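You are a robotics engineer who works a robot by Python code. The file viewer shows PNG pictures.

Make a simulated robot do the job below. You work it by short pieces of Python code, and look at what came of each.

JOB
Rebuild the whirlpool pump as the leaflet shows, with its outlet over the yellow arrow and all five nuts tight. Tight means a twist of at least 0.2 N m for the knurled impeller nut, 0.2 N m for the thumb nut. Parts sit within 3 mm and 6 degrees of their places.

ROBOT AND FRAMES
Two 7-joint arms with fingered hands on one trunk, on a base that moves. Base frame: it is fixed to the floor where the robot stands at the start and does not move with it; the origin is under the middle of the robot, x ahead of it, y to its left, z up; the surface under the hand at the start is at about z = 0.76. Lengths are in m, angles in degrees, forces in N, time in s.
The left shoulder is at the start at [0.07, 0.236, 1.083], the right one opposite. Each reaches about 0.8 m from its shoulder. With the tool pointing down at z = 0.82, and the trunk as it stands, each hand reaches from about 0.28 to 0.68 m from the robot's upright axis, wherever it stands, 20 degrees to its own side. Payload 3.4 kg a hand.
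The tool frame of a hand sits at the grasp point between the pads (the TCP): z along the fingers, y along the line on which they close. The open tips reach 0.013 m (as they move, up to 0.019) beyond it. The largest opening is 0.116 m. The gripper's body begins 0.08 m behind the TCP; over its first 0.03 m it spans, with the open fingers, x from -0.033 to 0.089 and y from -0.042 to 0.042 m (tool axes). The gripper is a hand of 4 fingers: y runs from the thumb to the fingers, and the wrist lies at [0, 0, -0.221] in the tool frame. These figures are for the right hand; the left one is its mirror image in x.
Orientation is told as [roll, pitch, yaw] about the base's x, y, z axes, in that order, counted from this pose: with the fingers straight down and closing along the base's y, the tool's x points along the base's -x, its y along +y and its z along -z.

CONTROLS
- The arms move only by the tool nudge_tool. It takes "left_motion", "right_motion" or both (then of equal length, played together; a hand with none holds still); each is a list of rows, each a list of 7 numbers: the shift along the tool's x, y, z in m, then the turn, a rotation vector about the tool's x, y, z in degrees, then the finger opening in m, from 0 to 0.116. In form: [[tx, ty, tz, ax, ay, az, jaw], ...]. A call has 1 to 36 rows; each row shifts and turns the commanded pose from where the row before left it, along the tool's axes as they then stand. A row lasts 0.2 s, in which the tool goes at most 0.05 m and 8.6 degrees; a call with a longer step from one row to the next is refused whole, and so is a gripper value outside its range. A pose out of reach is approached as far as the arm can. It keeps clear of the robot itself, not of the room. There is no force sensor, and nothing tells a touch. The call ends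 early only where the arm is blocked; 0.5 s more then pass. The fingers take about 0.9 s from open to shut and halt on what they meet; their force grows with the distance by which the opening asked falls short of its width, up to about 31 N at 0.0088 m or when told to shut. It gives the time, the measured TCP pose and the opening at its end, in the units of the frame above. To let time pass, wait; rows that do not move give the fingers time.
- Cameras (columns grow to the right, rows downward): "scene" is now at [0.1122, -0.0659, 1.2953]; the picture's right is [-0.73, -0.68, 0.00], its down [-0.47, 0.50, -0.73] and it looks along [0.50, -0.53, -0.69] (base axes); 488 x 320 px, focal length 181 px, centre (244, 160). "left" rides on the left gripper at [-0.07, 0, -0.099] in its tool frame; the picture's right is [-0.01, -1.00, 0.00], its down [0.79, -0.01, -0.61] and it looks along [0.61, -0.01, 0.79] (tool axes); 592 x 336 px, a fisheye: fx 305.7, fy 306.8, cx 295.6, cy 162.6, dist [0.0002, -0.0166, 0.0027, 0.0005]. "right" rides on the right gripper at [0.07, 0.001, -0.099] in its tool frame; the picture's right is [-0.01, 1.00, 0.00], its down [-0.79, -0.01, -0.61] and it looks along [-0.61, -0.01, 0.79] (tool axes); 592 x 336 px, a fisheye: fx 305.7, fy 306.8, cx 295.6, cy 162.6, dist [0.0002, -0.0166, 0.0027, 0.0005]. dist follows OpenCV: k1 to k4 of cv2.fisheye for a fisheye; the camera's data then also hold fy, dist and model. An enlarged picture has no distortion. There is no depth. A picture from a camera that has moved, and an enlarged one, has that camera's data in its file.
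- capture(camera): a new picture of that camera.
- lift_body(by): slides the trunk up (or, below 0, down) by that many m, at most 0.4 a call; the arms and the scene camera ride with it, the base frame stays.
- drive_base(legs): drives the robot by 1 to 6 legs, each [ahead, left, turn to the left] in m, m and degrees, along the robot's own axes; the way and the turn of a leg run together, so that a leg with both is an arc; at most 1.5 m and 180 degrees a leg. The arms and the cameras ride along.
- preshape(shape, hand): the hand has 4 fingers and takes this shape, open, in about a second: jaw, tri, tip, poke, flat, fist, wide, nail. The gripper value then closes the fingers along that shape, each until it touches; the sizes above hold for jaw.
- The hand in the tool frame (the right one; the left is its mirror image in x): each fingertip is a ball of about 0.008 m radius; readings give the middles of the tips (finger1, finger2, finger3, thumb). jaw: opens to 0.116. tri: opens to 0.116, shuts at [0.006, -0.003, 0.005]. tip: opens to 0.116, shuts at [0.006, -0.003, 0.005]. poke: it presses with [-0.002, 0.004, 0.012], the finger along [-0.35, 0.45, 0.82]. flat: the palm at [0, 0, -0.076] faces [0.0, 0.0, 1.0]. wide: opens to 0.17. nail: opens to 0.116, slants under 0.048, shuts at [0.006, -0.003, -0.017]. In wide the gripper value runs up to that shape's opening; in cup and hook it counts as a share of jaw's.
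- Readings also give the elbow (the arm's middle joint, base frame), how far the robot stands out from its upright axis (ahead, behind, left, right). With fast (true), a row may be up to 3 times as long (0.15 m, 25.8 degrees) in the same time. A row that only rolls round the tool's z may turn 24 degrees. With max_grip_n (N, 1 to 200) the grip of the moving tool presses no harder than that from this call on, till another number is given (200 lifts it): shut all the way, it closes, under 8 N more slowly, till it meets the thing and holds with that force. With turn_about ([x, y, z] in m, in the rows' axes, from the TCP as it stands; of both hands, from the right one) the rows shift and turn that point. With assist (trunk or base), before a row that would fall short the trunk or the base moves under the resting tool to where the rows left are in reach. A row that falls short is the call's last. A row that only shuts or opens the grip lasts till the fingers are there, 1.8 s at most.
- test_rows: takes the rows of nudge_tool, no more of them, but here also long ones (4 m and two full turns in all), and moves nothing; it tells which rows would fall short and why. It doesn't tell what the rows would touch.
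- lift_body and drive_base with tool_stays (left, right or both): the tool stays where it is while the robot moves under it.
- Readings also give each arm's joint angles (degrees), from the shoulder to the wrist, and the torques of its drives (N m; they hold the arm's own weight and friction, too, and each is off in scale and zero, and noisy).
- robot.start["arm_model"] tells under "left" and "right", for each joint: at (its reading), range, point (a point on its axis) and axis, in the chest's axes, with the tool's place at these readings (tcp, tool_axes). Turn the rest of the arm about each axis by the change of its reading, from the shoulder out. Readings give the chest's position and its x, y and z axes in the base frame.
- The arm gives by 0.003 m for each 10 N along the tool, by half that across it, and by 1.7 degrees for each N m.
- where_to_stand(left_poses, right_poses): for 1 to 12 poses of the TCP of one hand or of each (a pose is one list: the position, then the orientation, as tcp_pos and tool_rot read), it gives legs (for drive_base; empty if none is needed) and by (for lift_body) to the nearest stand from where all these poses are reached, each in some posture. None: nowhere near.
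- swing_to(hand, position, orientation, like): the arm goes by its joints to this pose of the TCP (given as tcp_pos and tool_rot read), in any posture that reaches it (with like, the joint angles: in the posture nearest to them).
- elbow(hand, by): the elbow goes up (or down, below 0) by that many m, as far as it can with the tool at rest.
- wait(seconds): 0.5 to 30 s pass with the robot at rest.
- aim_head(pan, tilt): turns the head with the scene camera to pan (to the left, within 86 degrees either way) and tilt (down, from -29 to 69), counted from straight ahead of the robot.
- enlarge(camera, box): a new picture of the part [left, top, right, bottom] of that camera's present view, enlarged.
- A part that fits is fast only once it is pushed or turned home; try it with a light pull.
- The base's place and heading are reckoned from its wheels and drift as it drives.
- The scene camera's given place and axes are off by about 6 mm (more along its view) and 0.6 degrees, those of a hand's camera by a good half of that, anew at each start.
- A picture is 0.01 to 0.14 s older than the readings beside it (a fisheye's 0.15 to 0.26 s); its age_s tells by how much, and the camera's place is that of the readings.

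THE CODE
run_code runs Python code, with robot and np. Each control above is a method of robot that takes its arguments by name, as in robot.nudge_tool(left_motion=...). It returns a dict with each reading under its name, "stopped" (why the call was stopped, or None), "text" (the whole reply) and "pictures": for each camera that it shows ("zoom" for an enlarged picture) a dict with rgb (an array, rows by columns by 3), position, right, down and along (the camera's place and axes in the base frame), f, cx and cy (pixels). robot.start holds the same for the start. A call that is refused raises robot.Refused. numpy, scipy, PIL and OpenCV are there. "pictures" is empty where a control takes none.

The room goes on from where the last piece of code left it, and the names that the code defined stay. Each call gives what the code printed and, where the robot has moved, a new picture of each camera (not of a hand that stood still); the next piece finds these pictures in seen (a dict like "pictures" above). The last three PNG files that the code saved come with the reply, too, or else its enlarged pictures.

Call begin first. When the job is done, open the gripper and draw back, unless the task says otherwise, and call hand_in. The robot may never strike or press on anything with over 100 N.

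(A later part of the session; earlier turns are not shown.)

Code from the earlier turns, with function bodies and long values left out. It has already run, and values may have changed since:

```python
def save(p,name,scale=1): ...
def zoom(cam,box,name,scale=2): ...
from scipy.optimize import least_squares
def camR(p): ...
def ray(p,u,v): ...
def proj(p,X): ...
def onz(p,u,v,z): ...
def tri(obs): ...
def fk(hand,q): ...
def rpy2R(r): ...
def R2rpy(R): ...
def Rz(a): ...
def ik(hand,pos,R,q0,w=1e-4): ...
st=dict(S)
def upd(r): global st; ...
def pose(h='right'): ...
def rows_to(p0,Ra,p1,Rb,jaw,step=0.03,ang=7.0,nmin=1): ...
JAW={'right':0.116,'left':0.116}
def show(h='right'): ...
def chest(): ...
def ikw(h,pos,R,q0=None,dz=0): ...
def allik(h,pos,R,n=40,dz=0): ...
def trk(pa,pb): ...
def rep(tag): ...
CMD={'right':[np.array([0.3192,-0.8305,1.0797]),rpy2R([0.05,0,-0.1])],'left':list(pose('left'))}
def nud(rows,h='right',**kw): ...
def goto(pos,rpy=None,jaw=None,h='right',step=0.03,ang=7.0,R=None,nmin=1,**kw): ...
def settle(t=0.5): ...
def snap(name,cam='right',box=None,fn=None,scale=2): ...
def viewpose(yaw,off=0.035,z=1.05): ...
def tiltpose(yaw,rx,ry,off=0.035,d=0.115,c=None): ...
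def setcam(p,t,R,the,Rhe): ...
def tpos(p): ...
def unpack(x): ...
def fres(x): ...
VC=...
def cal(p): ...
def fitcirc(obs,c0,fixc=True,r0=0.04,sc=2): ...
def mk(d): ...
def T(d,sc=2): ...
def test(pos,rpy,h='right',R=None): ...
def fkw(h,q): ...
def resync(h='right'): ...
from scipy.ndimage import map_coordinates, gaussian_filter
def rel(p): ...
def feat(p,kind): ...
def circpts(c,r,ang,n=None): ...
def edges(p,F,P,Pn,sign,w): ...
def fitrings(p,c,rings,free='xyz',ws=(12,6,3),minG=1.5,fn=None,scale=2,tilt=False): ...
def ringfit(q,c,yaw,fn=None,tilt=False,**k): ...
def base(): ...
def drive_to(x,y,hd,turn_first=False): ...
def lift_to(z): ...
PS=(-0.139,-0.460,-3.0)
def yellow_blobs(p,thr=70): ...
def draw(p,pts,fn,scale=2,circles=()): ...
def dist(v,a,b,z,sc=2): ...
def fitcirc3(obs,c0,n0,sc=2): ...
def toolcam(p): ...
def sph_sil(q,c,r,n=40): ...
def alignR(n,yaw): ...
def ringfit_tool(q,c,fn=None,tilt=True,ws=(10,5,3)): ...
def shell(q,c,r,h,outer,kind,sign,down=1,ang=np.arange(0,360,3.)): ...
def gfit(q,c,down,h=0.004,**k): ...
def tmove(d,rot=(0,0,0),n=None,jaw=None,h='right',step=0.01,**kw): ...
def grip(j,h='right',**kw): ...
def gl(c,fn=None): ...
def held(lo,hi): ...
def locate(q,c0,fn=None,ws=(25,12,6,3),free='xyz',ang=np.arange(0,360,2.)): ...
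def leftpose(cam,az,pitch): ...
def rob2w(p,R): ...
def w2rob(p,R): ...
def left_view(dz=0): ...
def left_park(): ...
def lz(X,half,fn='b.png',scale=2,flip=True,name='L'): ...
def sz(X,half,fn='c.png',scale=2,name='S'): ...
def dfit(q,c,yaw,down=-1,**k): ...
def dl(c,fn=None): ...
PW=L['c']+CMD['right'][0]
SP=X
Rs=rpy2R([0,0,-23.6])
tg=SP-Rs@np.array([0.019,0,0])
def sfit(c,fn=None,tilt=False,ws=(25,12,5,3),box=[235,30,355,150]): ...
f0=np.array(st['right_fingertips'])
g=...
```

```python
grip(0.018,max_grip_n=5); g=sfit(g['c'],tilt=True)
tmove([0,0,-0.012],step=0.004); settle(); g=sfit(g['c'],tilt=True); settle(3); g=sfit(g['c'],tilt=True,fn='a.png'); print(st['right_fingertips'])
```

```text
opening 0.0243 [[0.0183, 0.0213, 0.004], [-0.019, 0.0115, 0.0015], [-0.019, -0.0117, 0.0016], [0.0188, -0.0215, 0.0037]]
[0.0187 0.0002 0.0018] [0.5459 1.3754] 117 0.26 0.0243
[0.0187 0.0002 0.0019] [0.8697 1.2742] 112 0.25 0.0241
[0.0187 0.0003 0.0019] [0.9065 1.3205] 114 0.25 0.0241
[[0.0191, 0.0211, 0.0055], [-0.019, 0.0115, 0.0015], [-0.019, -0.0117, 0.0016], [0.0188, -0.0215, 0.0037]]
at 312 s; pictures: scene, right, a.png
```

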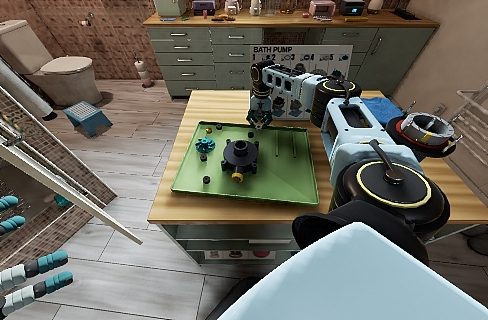

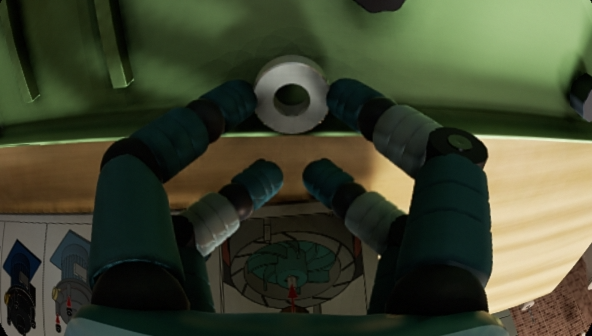

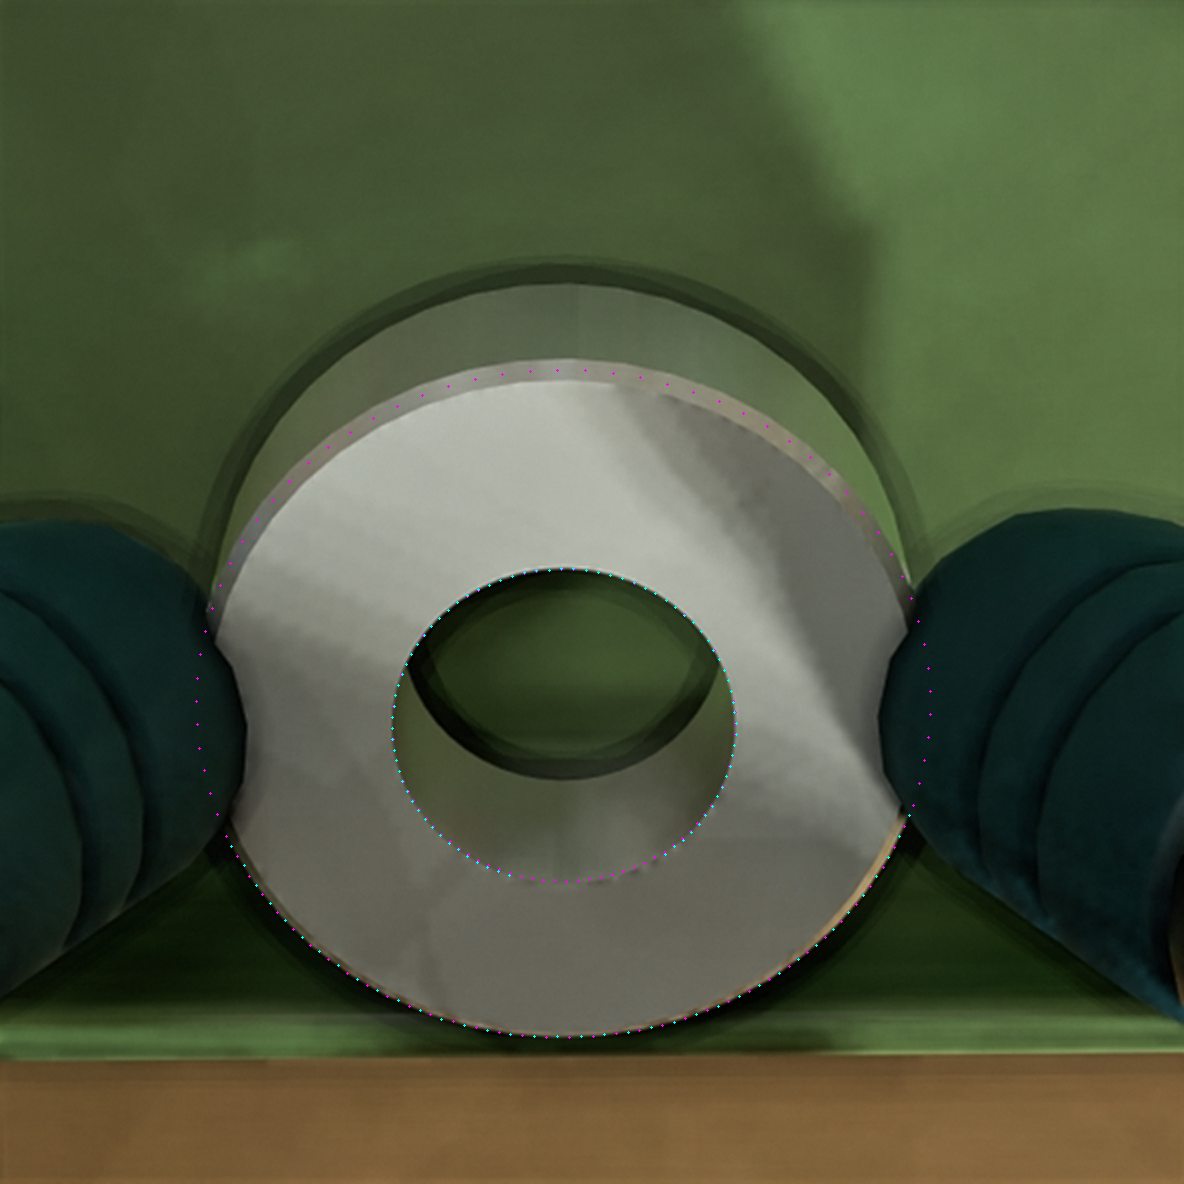

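```python
tmove([0,0,-0.04],step=0.01); held(0.022,0.027)
goto([0.59,-0.36,0.90],-22,step=0.015); held(0.022,0.027)
lift_to(1.24); drive_to(*PS); held(0.022,0.027); show()
Rp=rpy2R([0,0,-52.5]); tg=PW-Rp@np.array([0.0187,0,0])
goto([tg[0],tg[1],1.03],R=Rp,step=0.015); left_view(); g=sfit(g['c'],tilt=True)
p=snap('q1',box=[160,0,430,200]); L=locate(rel(p),PW-CMD['right'][0],'a.png'); print(L,L['c']+CMD['right'][0],'part-pump',pose()[1]@g['c']-L['c'])
```

```text
base [-0.1357 -0.4619 -3.7   ]
t 322.4 right [0.3143, -0.9418, 1.0471] [-0.1, 0.1, -53.1] open 0.0244 q [88.1, 73.1, -81.9, 85.4, 88.9, -96.3, -28.3] tq [9.24, 0.01, 6.44, -0.8, -0.02, 0.02, -0.01] elb [0.009, -0.9589, 1.236]
[0.0185 0.     0.0017] [0.3981 1.4217] 123 0.28 0.0244
{'c': array([-0.0092,  0.0168, -0.1077]), 'tilt': array([0., 0.]), 'dr': 0.0, 'n': 105, 'med': 0.23856424118397812, 'dr_arrow': np.float64(0.0001), 'yaw': np.float64(0.56)} [ 0.3237 -0.8175  0.9223] part-pump [-0.0021 -0.002   0.106 ]
at 327 s; pictures: scene, right, left, a.png
```

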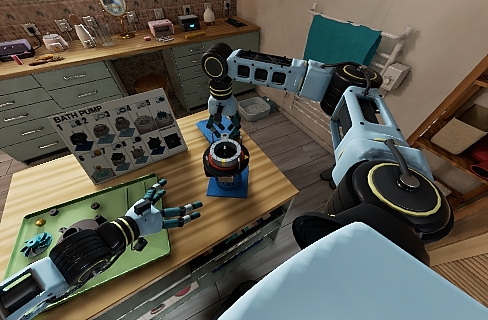

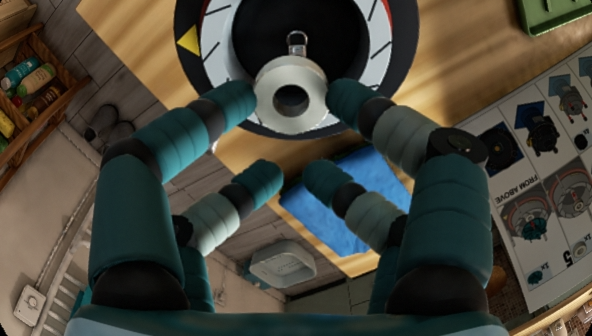

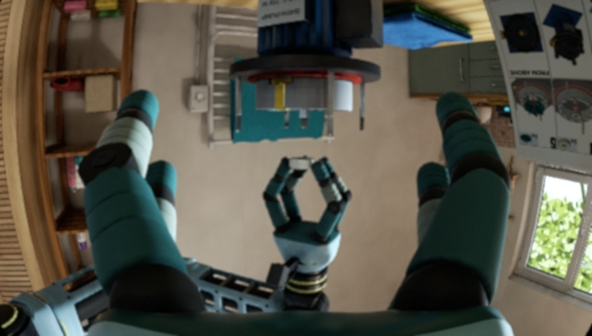

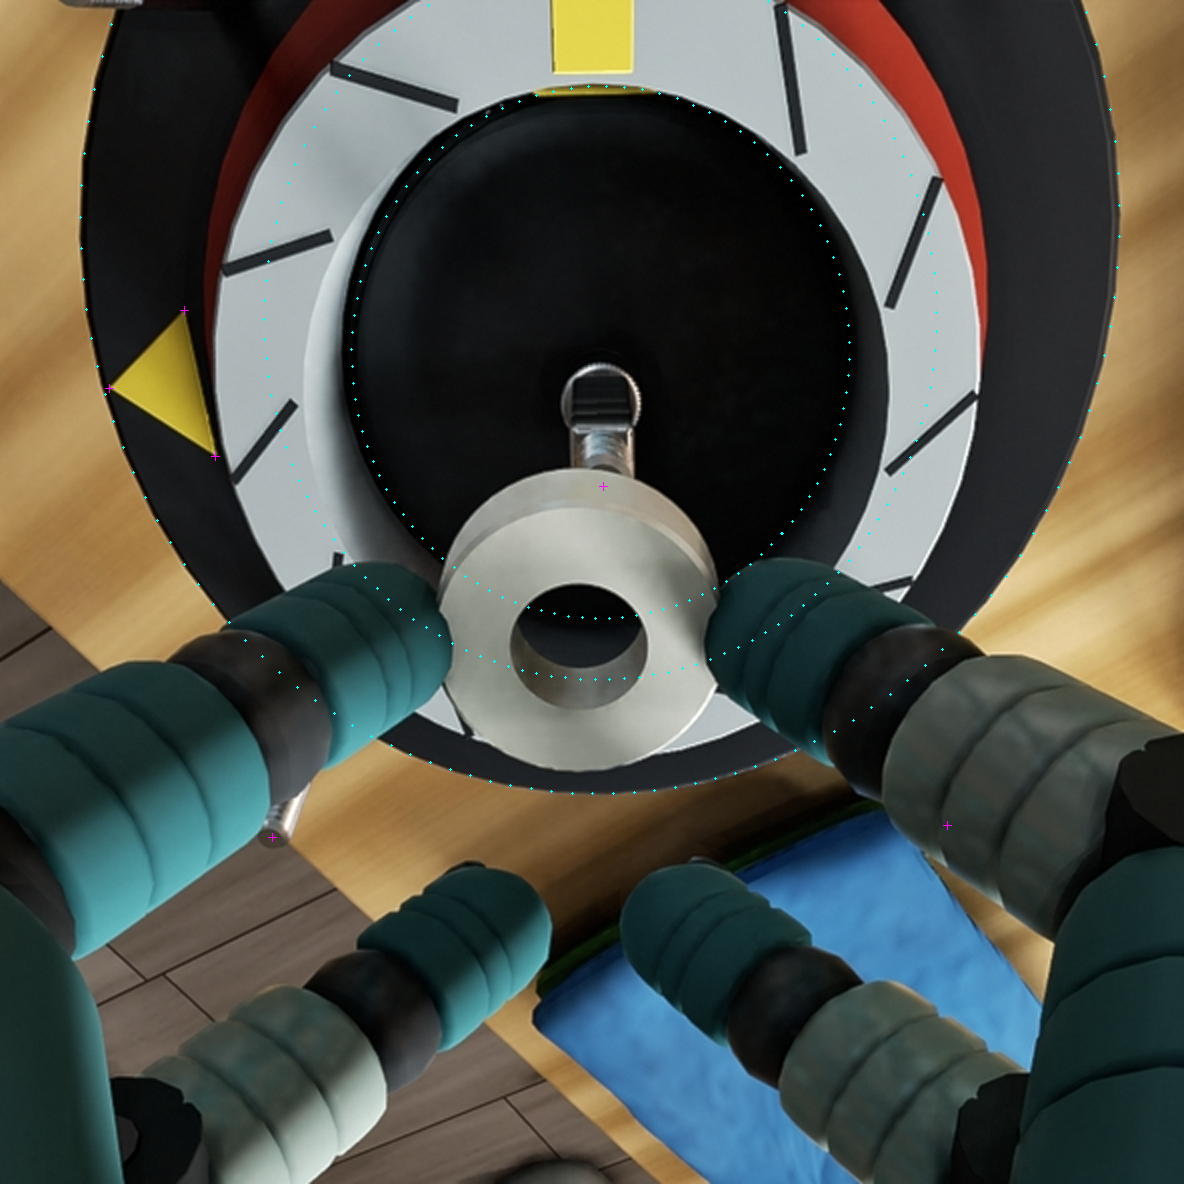

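```python
PYAW=L['yaw']; PW=L['c']+CMD['right'][0]
def loc(fn=None,ws=(8,4,3),box=[130,0,460,220],**k):
    global PW
    p=snap('q1',box=box); L=locate(rel(p),PW-CMD['right'][0],fn,ws=ws,**k); PW=L['c']+CMD['right'][0]; return L
def servo(ct,target,n=3,tol=0.0003,step=0.008,fn=None,locf=None):
    """bring tool point ct to target (pump frame offsets, world axes)"""
    for i in range(n+1):
        L=(locf or loc)(fn); e=pose()[1]@np.array(ct)-L['c']-np.array(target); print('  err',(e*1000).round(2),'n',L['n'],round(L['med'],2))
        if (np.abs(e[:2]).max()<tol and abs(e[2])<0.001) or i==n: return e
        goto(CMD['right'][0]-e,step=step,nmin=2); settle()
e=servo(g['c'],[0,0,0.0725],fn='a.png'); lz(PW+[0,0,0.06],0.04,'b.png')
```

```text
err [-2.1  -2.01 33.53] n 116 0.25
  err [-0.17  1.07  0.32] n 100 0.24
  err [-0.41 -0.03  0.45] n 103 0.25
  err [-0.03 -0.25 -0.57] n 102 0.26
at 331 s; pictures: scene, right, a.png, b.png
```

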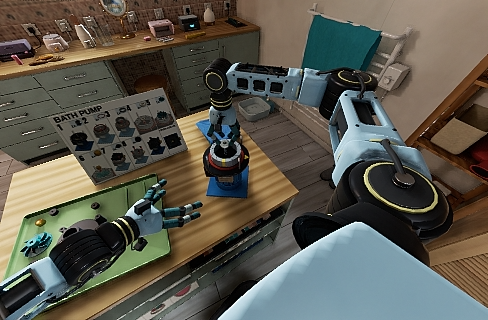

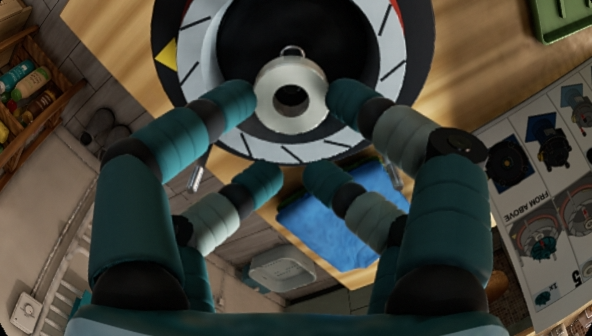

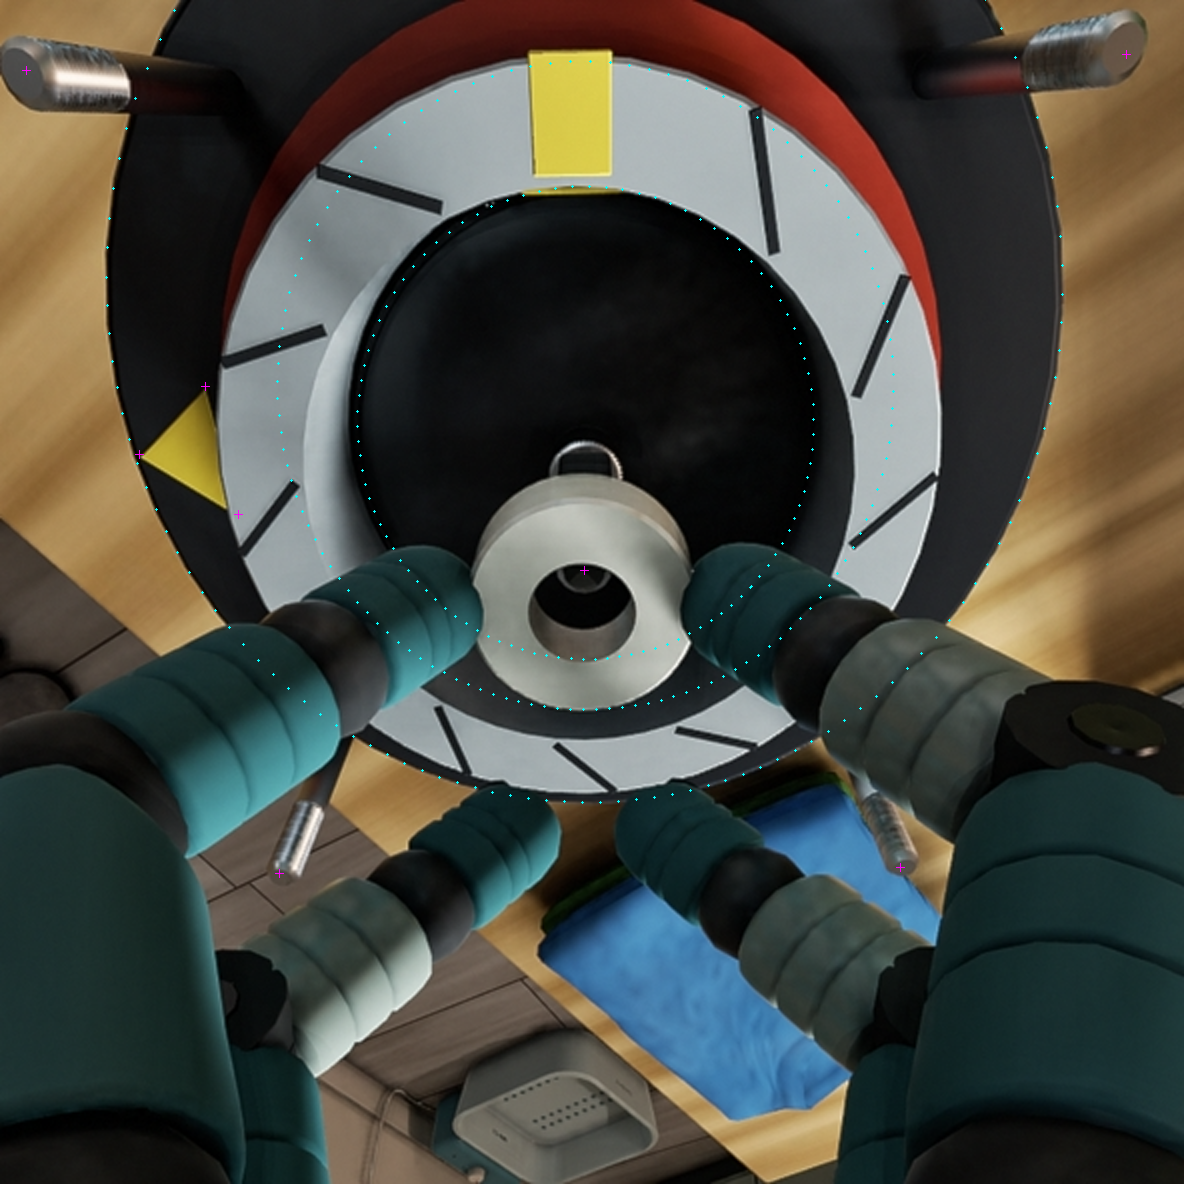

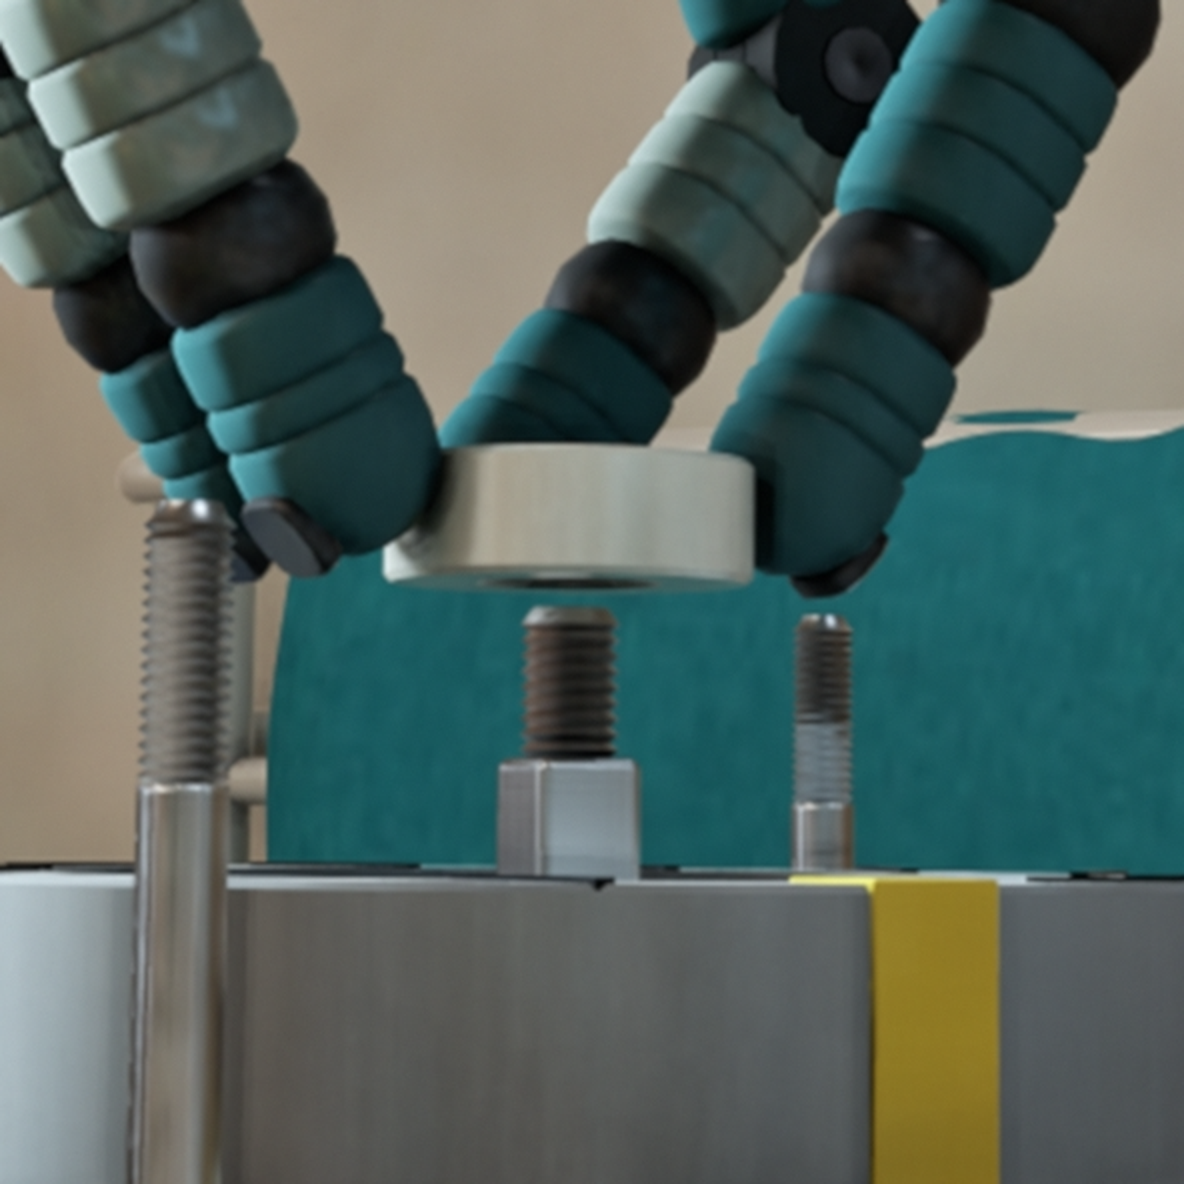

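```python
ct=g['c'].copy()
e=servo(ct,[0,0,0.060],step=0.004)
goto(CMD['right'][0]+[0,0,-0.0085],step=0.0015); settle()
g=sfit(g['c'],tilt=True,fn='a.png'); e=servo(g['c'],[0,0,0.0515],n=0); lz(PW+[0,0,0.05],0.04,'b.png'); print(st['right_fingertips'])
```

```text
err [-0.02 -0.26 11.91] n 102 0.25
  err [ 0.54 -0.02 -0.2 ] n 90 0.25
  err [-0.49 -0.24 -0.12] n 87 0.23
  err [-0.46 -0.2  -0.13] n 85 0.23
[0.0185 0.     0.0017] [0.1289 1.3916] 127 0.25 0.0244
  err [ 0.17 -0.19  0.98] n 78 0.27
[[0.0189, 0.0207, 0.004], [-0.019, 0.0115, 0.0015], [-0.019, -0.0117, 0.0016], [0.0188, -0.0215, 0.0037]]
at 337 s; pictures: scene, right, a.png, b.png
```

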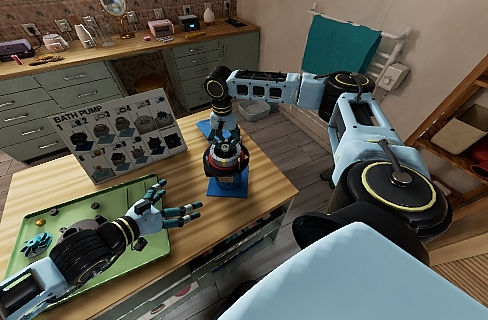

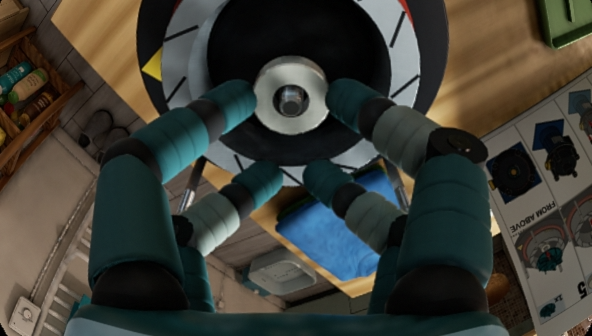

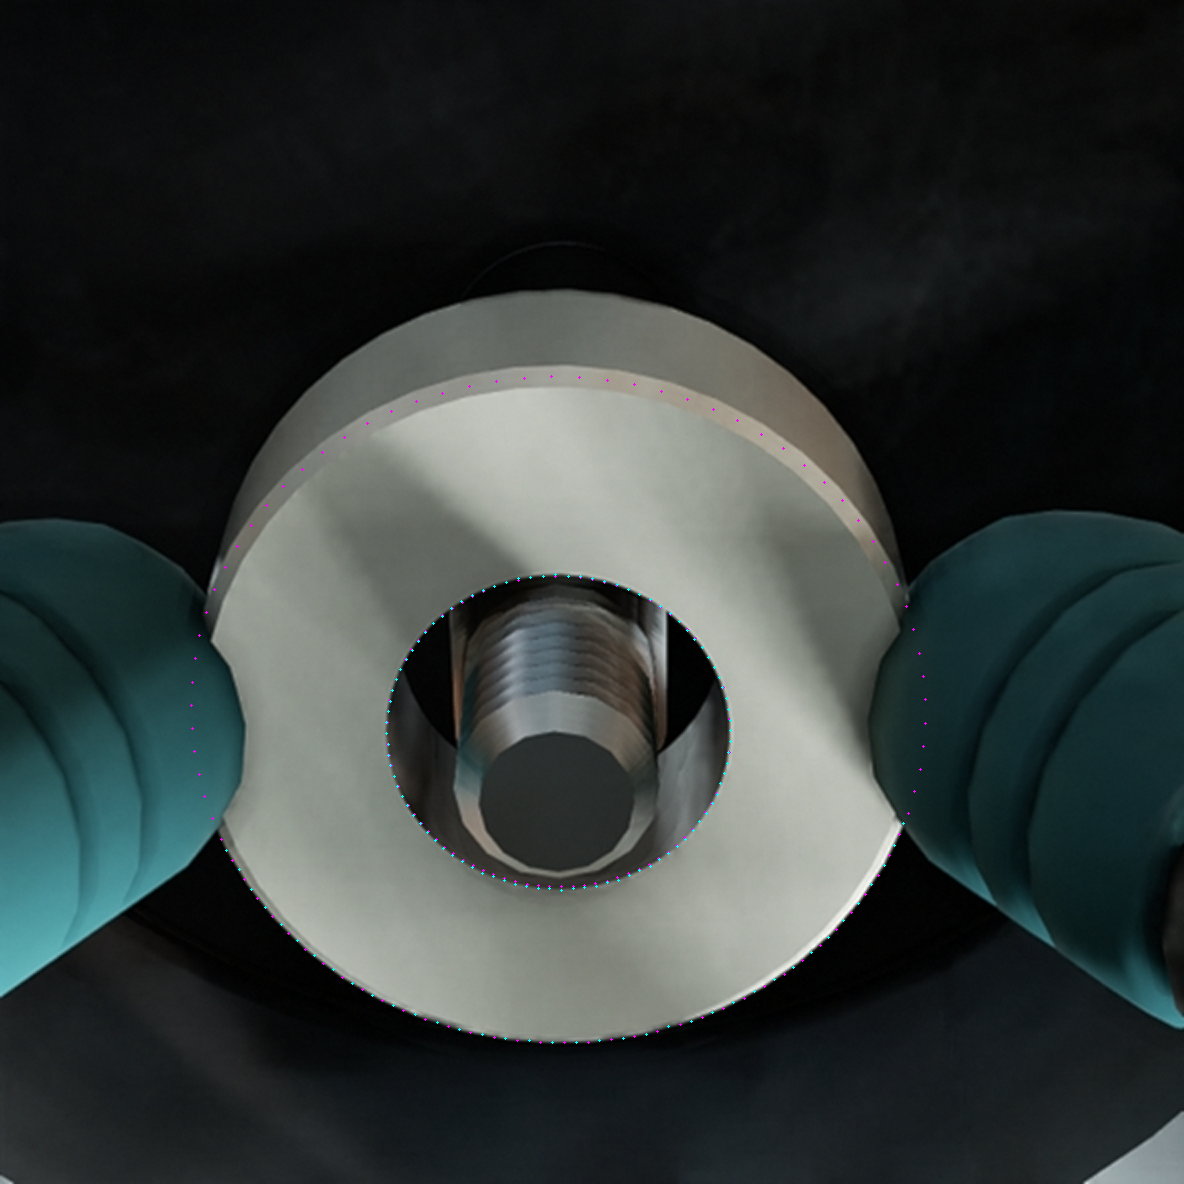

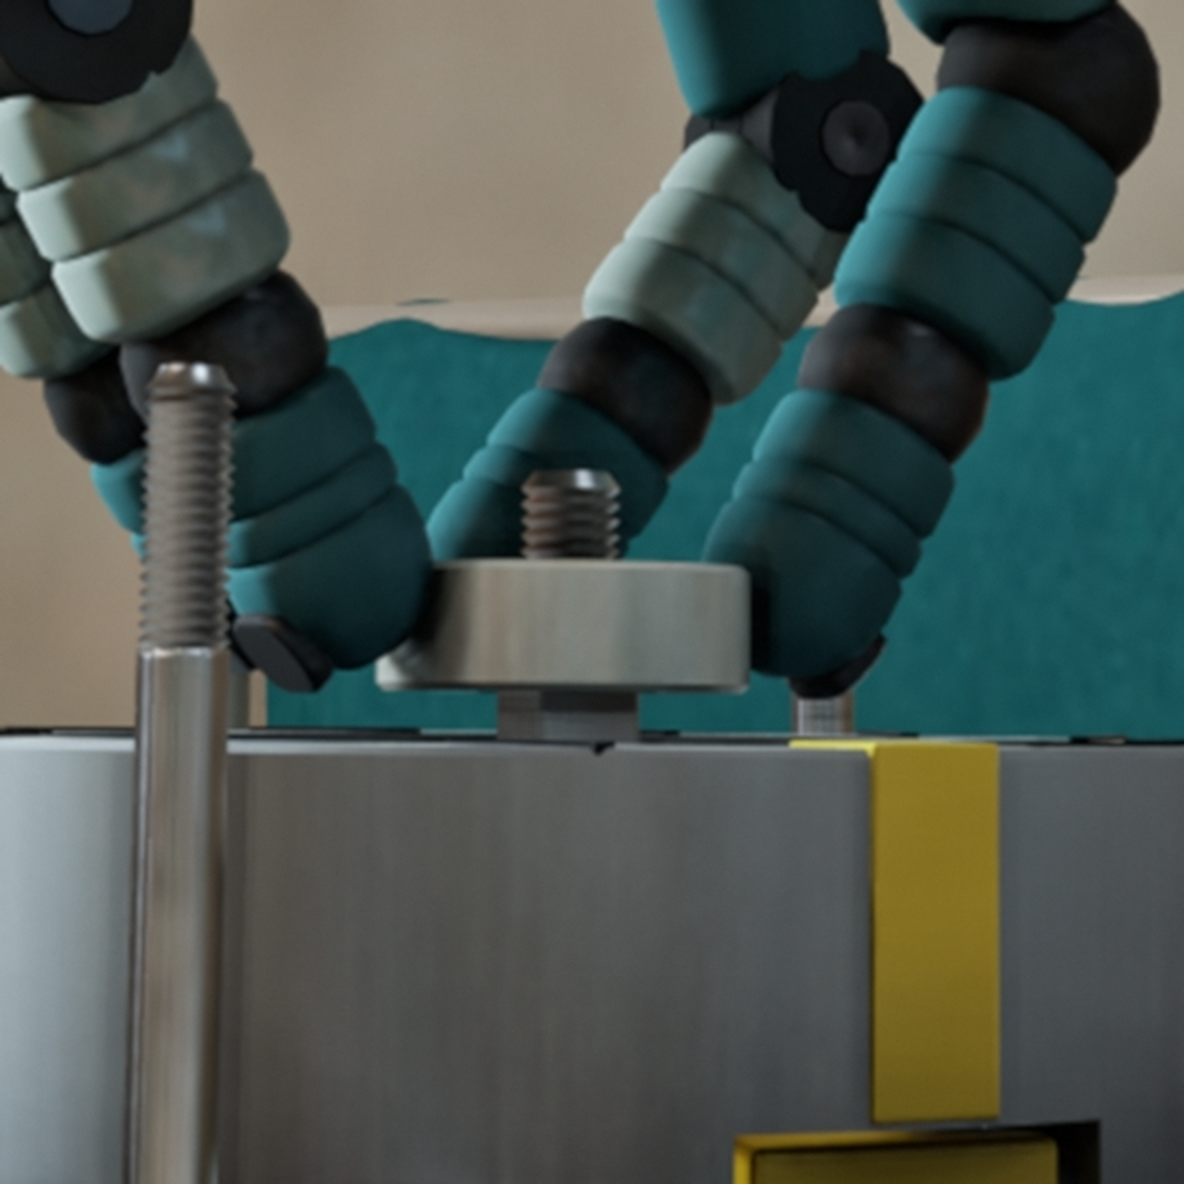

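```python
goto(CMD['right'][0]+[0,0,-0.002],step=0.001); settle(); grip(0.036)
goto(CMD['right'][0]+[0,0,0.035],step=0.012); goto([PW[0]-0.012,PW[1]+0.016,1.02],jaw=0.116); settle()
L=loc(); p=snap('sp',box=[235,20,355,140]); q=rel(p)
G=fitrings(q,L['c']+[0,0,0.0185],[(0.0147,0,np.arange(-52.5-100,-52.5+100,4.),'gray',-1)],ws=(25,12,5,3),minG=4,fn='a.png'); print(G,G['c']-L['c'])
sz(PW+[0,0,0.03],0.08,'b.png')
```

```text
opening 0.0366 [[0.0191, 0.0258, 0.0047], [-0.0184, 0.0264, 0.0036], [-0.0191, -0.0252, 0.0053], [0.0192, -0.0254, 0.0051]]
{'c': array([ 0.0107, -0.015 , -0.0762]), 'tilt': array([0., 0.]), 'dr': 0.0, 'n': 42, 'med': 0.2563800663954221} [-0.0013  0.0018  0.0227]
at 343 s; pictures: scene, right, a.png, b.png
```

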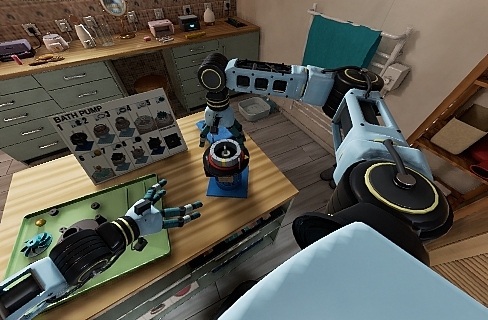

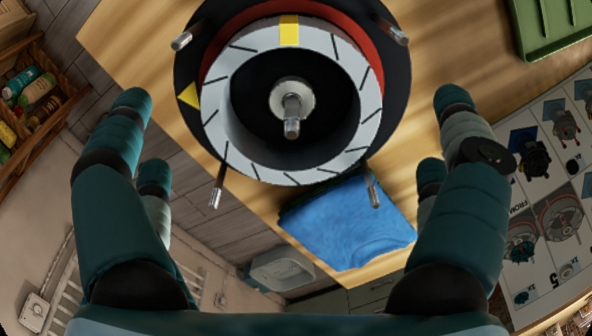

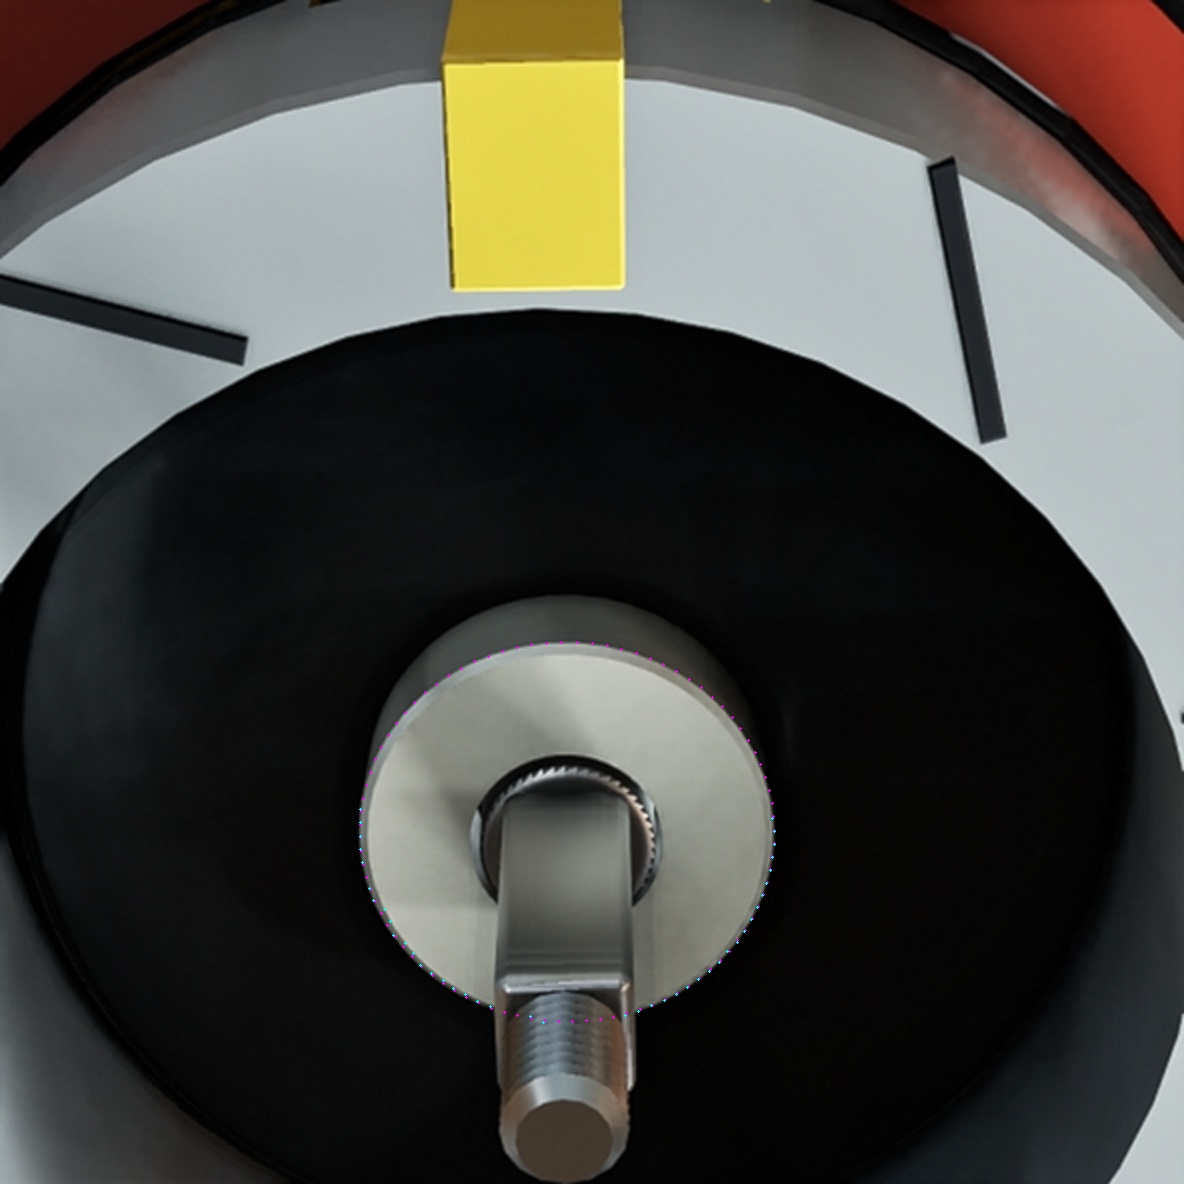

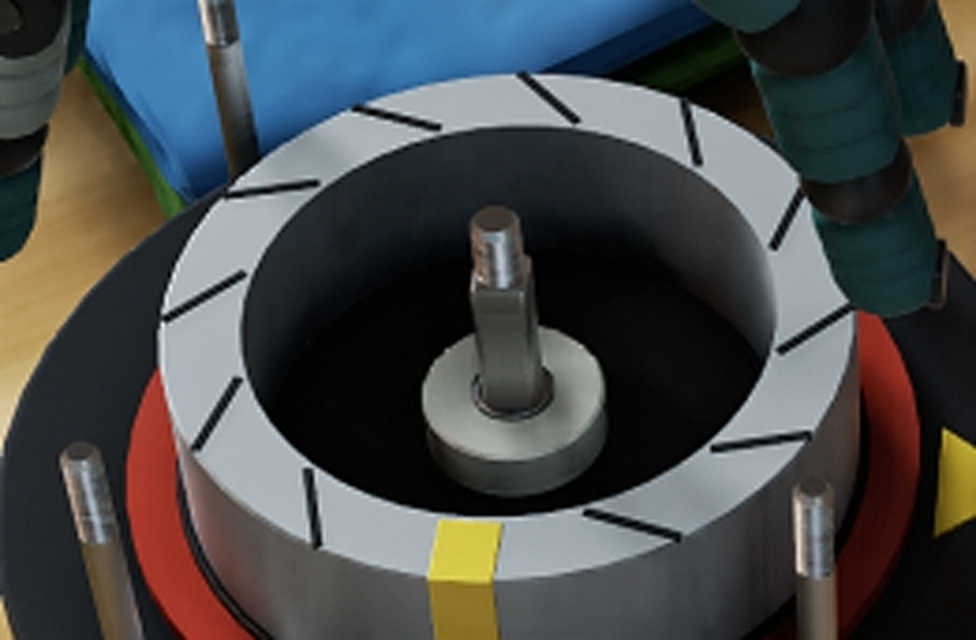

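```python
print('vane at hub',[round(np.linalg.norm((onz(VC['i0'],667/2,636/2,z)-[0.6275,-0.1862,0])[:2]),4) for z in (0.7815,0.785,0.788)],[round(np.linalg.norm((onz(VC['i0'],572/2,563/2,z)-[0.6275,-0.1862,0])[:2]),4) for z in (0.7815,0.785,0.788)])
def leave_pump():
    goto(CMD['right'][0]*[1,1,0]+[0,0,max(1.06,CMD['right'][0][2])]); goto([0.35,-0.80,1.08],-35); left_park()
leave_pump()
AS=(-0.012,-0.08,27.0)
drive_to(*AS); lift_to(1.07); show()
IP=np.array([0.6275,-0.1862,0.7948])
goto(IP+[0.0,0,0.075],-1); settle(); show()
def ifit(c,fn=None,tilt=False,ws=(25,12,5,3),box=[235,30,355,150]):
    p=snap('ip',box=box); q=toolcam(p); c=np.array(c,float)
    g=fitrings(q,c,[(0.0135,0,np.arange(0,360,4.),'gray',-1)],ws=ws,minG=2,tilt=tilt,fn=fn); print(g['c'],g['tilt'],g['n'],round(g['med'],2),st['right_opening']); return g
p=snap('i2',box=[215,0,375,160],fn='a.png')
```

```text
vane at hub [np.float64(0.0141), np.float64(0.0143), np.float64(0.0147)] [np.float64(0.0154), np.float64(0.0176), np.float64(0.0194)]
base [-0.0186 -0.0808 27.9   ]
t 357.3 right [0.5787, -0.1166, 0.8978] [0.1, 0.1, -3.6] open 0.1149 q [84.3, 57.5, -73.9, 91.8, 87.2, -101.2, -24.8] tq [10.66, -0.1, 6.55, -0.53, -0.1, 0.02, -0.01] elb [0.4081, -0.3656, 1.0631]
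t 358.9 right [0.6262, -0.1866, 0.8691] [0.1, 0.0, -1.0] open 0.1149 q [80.7, 62.6, -73.6, 82.6, 84.6, -97.2, -42.1] tq [10.91, 0.93, 6.06, -0.08, 0.0, 0.01, 0.02] elb [0.3964, -0.3891, 1.056]
at 359 s; pictures: scene, right, left, a.png
```

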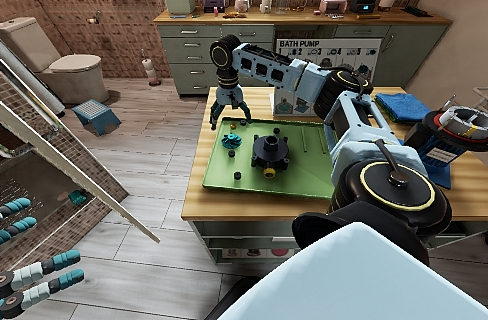

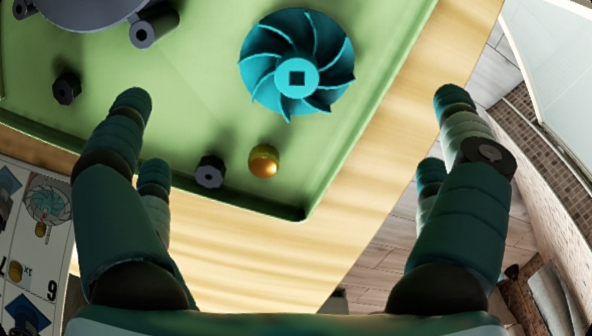

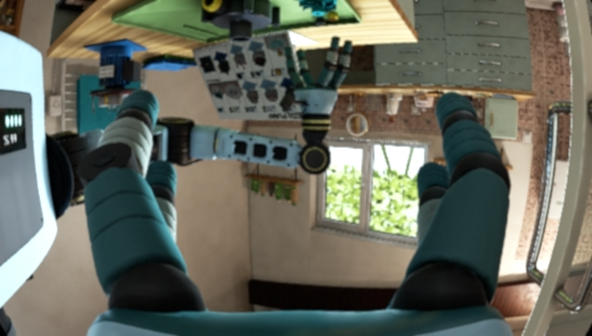

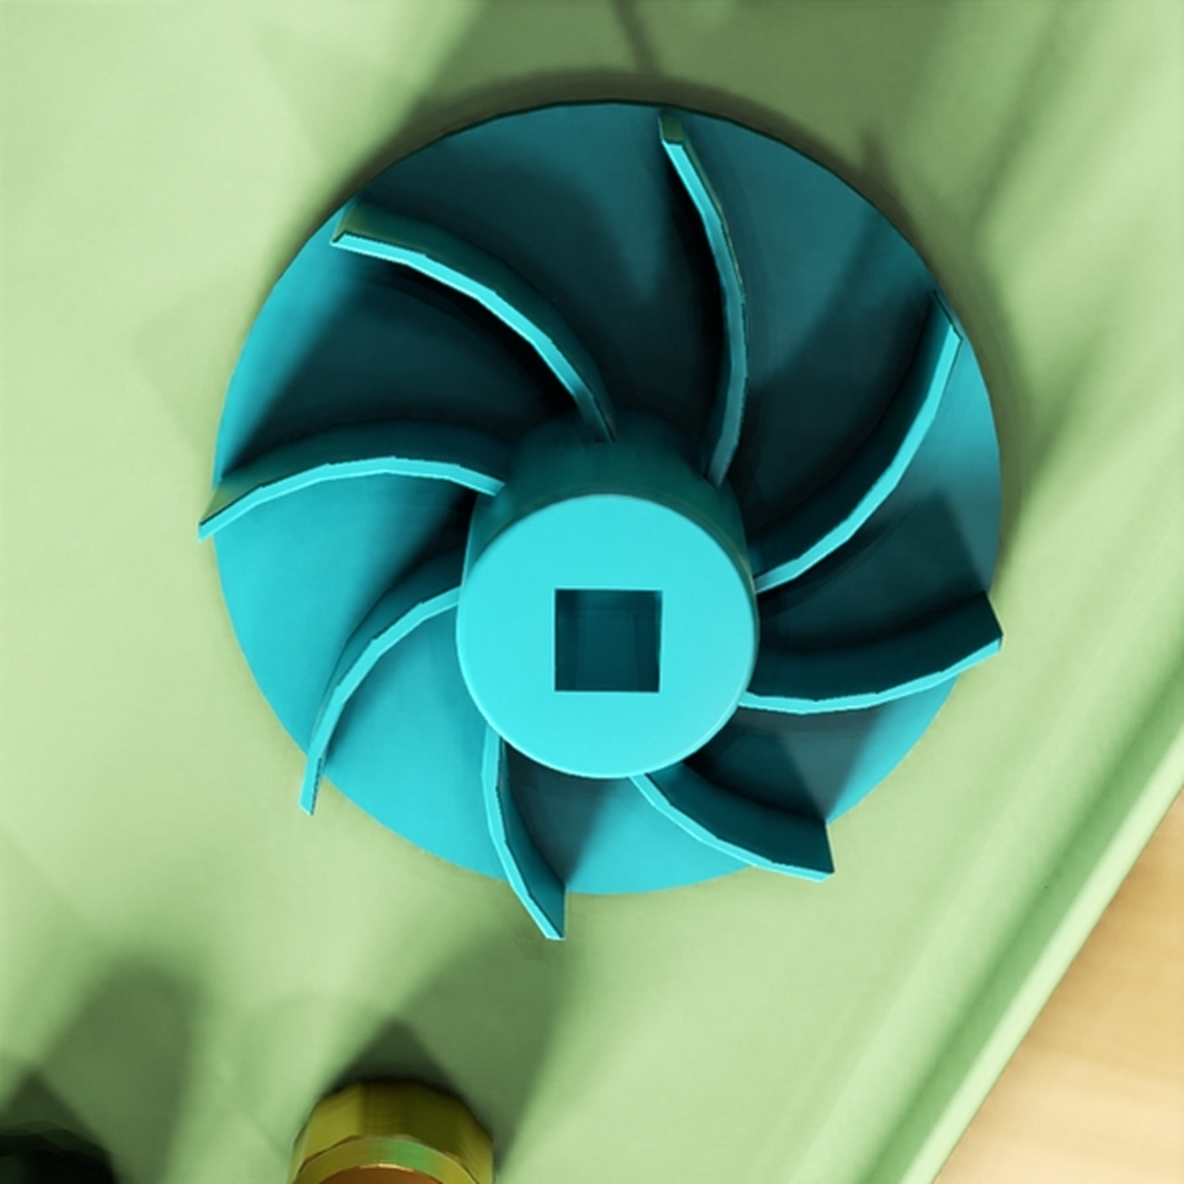

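```python
def fitsq(q,c,yaw,a=0.0097,ws=(10,4,2)):
    F=feat(q,'gray'); x=np.array([c[0],c[1],yaw,a]); ts=np.linspace(-0.38,0.38,9)
    def P(x,off=0.):
        out=[]
        for k in range(4):
            R=Rz(x[2]+90*k); out+=[np.array([x[0],x[1],c[2]])+R@np.array([x[3]/2+off,t*x[3],0]) for t in ts]
        return np.array(out)
    for w in ws:
        uv=proj(q,P(x)); nr=proj(q,P(x,1e-4))-uv; nr/=np.linalg.norm(nr,axis=1)[:,None]
        s=np.arange(-w,w+.01,.25); Q=uv[:,None]+s[None,:,None]*nr[:,None]
        gg=np.gradient(map_coordinates(F,[Q[...,1]-.5,Q[...,0]-.5],order=1,mode='nearest'),axis=1); e=uv+s[gg.argmax(1)][:,None]*nr
        r=least_squares(lambda x:((proj(q,P(x))-e)*nr).sum(1),x,loss='cauchy',x_scale=[1e-4,1e-4,.5,1e-4]); x=r.x
    return x,float(np.median(np.abs(r.fun)))
def ifit(c,fn=None,tilt=False,ws=(20,10,5,3),yaw=0):
    p=snap('ip',box=[205,0,385,170]); q=toolcam(p); c=np.array(c,float)
    dsh=shell(q,c+[0,0,0.0252],0.0399,0.003,True,'cyan',-1,1)
    rings=[(0.0399,0.0252+dz,a,k,s) for r,dz,a,k,s in dsh if len(a)]+[(0.0135,0,np.r_[-60:61:4.,130:231:4.],'gray',0)]
    g=fitrings(q,c,rings,ws=ws,minG=2,tilt=tilt,fn=fn)
    p2=snap('ip2',box=[250,20,340,140]); sq,m=fitsq(toolcam(p2),g['c'],yaw,ws=(14,6,3)); g['sq']=sq
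    print(g['c'],g['tilt'],g['n'],round(g['med'],2),'sq',sq,round(m,2),st['right_opening']); return g
g=ifit([0,0.001,0.075],'a.png')
tmove([g['c'][0]-0.019,g['c'][1],g['c'][2]-0.025],jaw=0.040,step=0.015); settle(); g=ifit([0.019,0,0.025],'b.png'); show()
```

```text
[-0.0023  0.0022  0.0757] [0. 0.] 167 0.23 sq [-0.0022  0.0023  1.1366  0.0097] 0.17 0.1149
[ 0.0191 -0.0008  0.025 ] [0. 0.] 131 0.27 sq [ 0.0192 -0.0007  1.2368  0.0098] 0.23 0.0384
t 360.7 right [0.6472, -0.1838, 0.8187] [0.1, 0.0, -1.0] open 0.0384 q [76.1, 58.4, -74.8, 74.7, 82.1, -91.0, -45.9] tq [11.48, 2.18, 5.75, -0.05, 0.0, 0.03, -0.02] elb [0.4032, -0.3716, 1.0367]
at 361 s; pictures: scene, right, a.png, b.png
```

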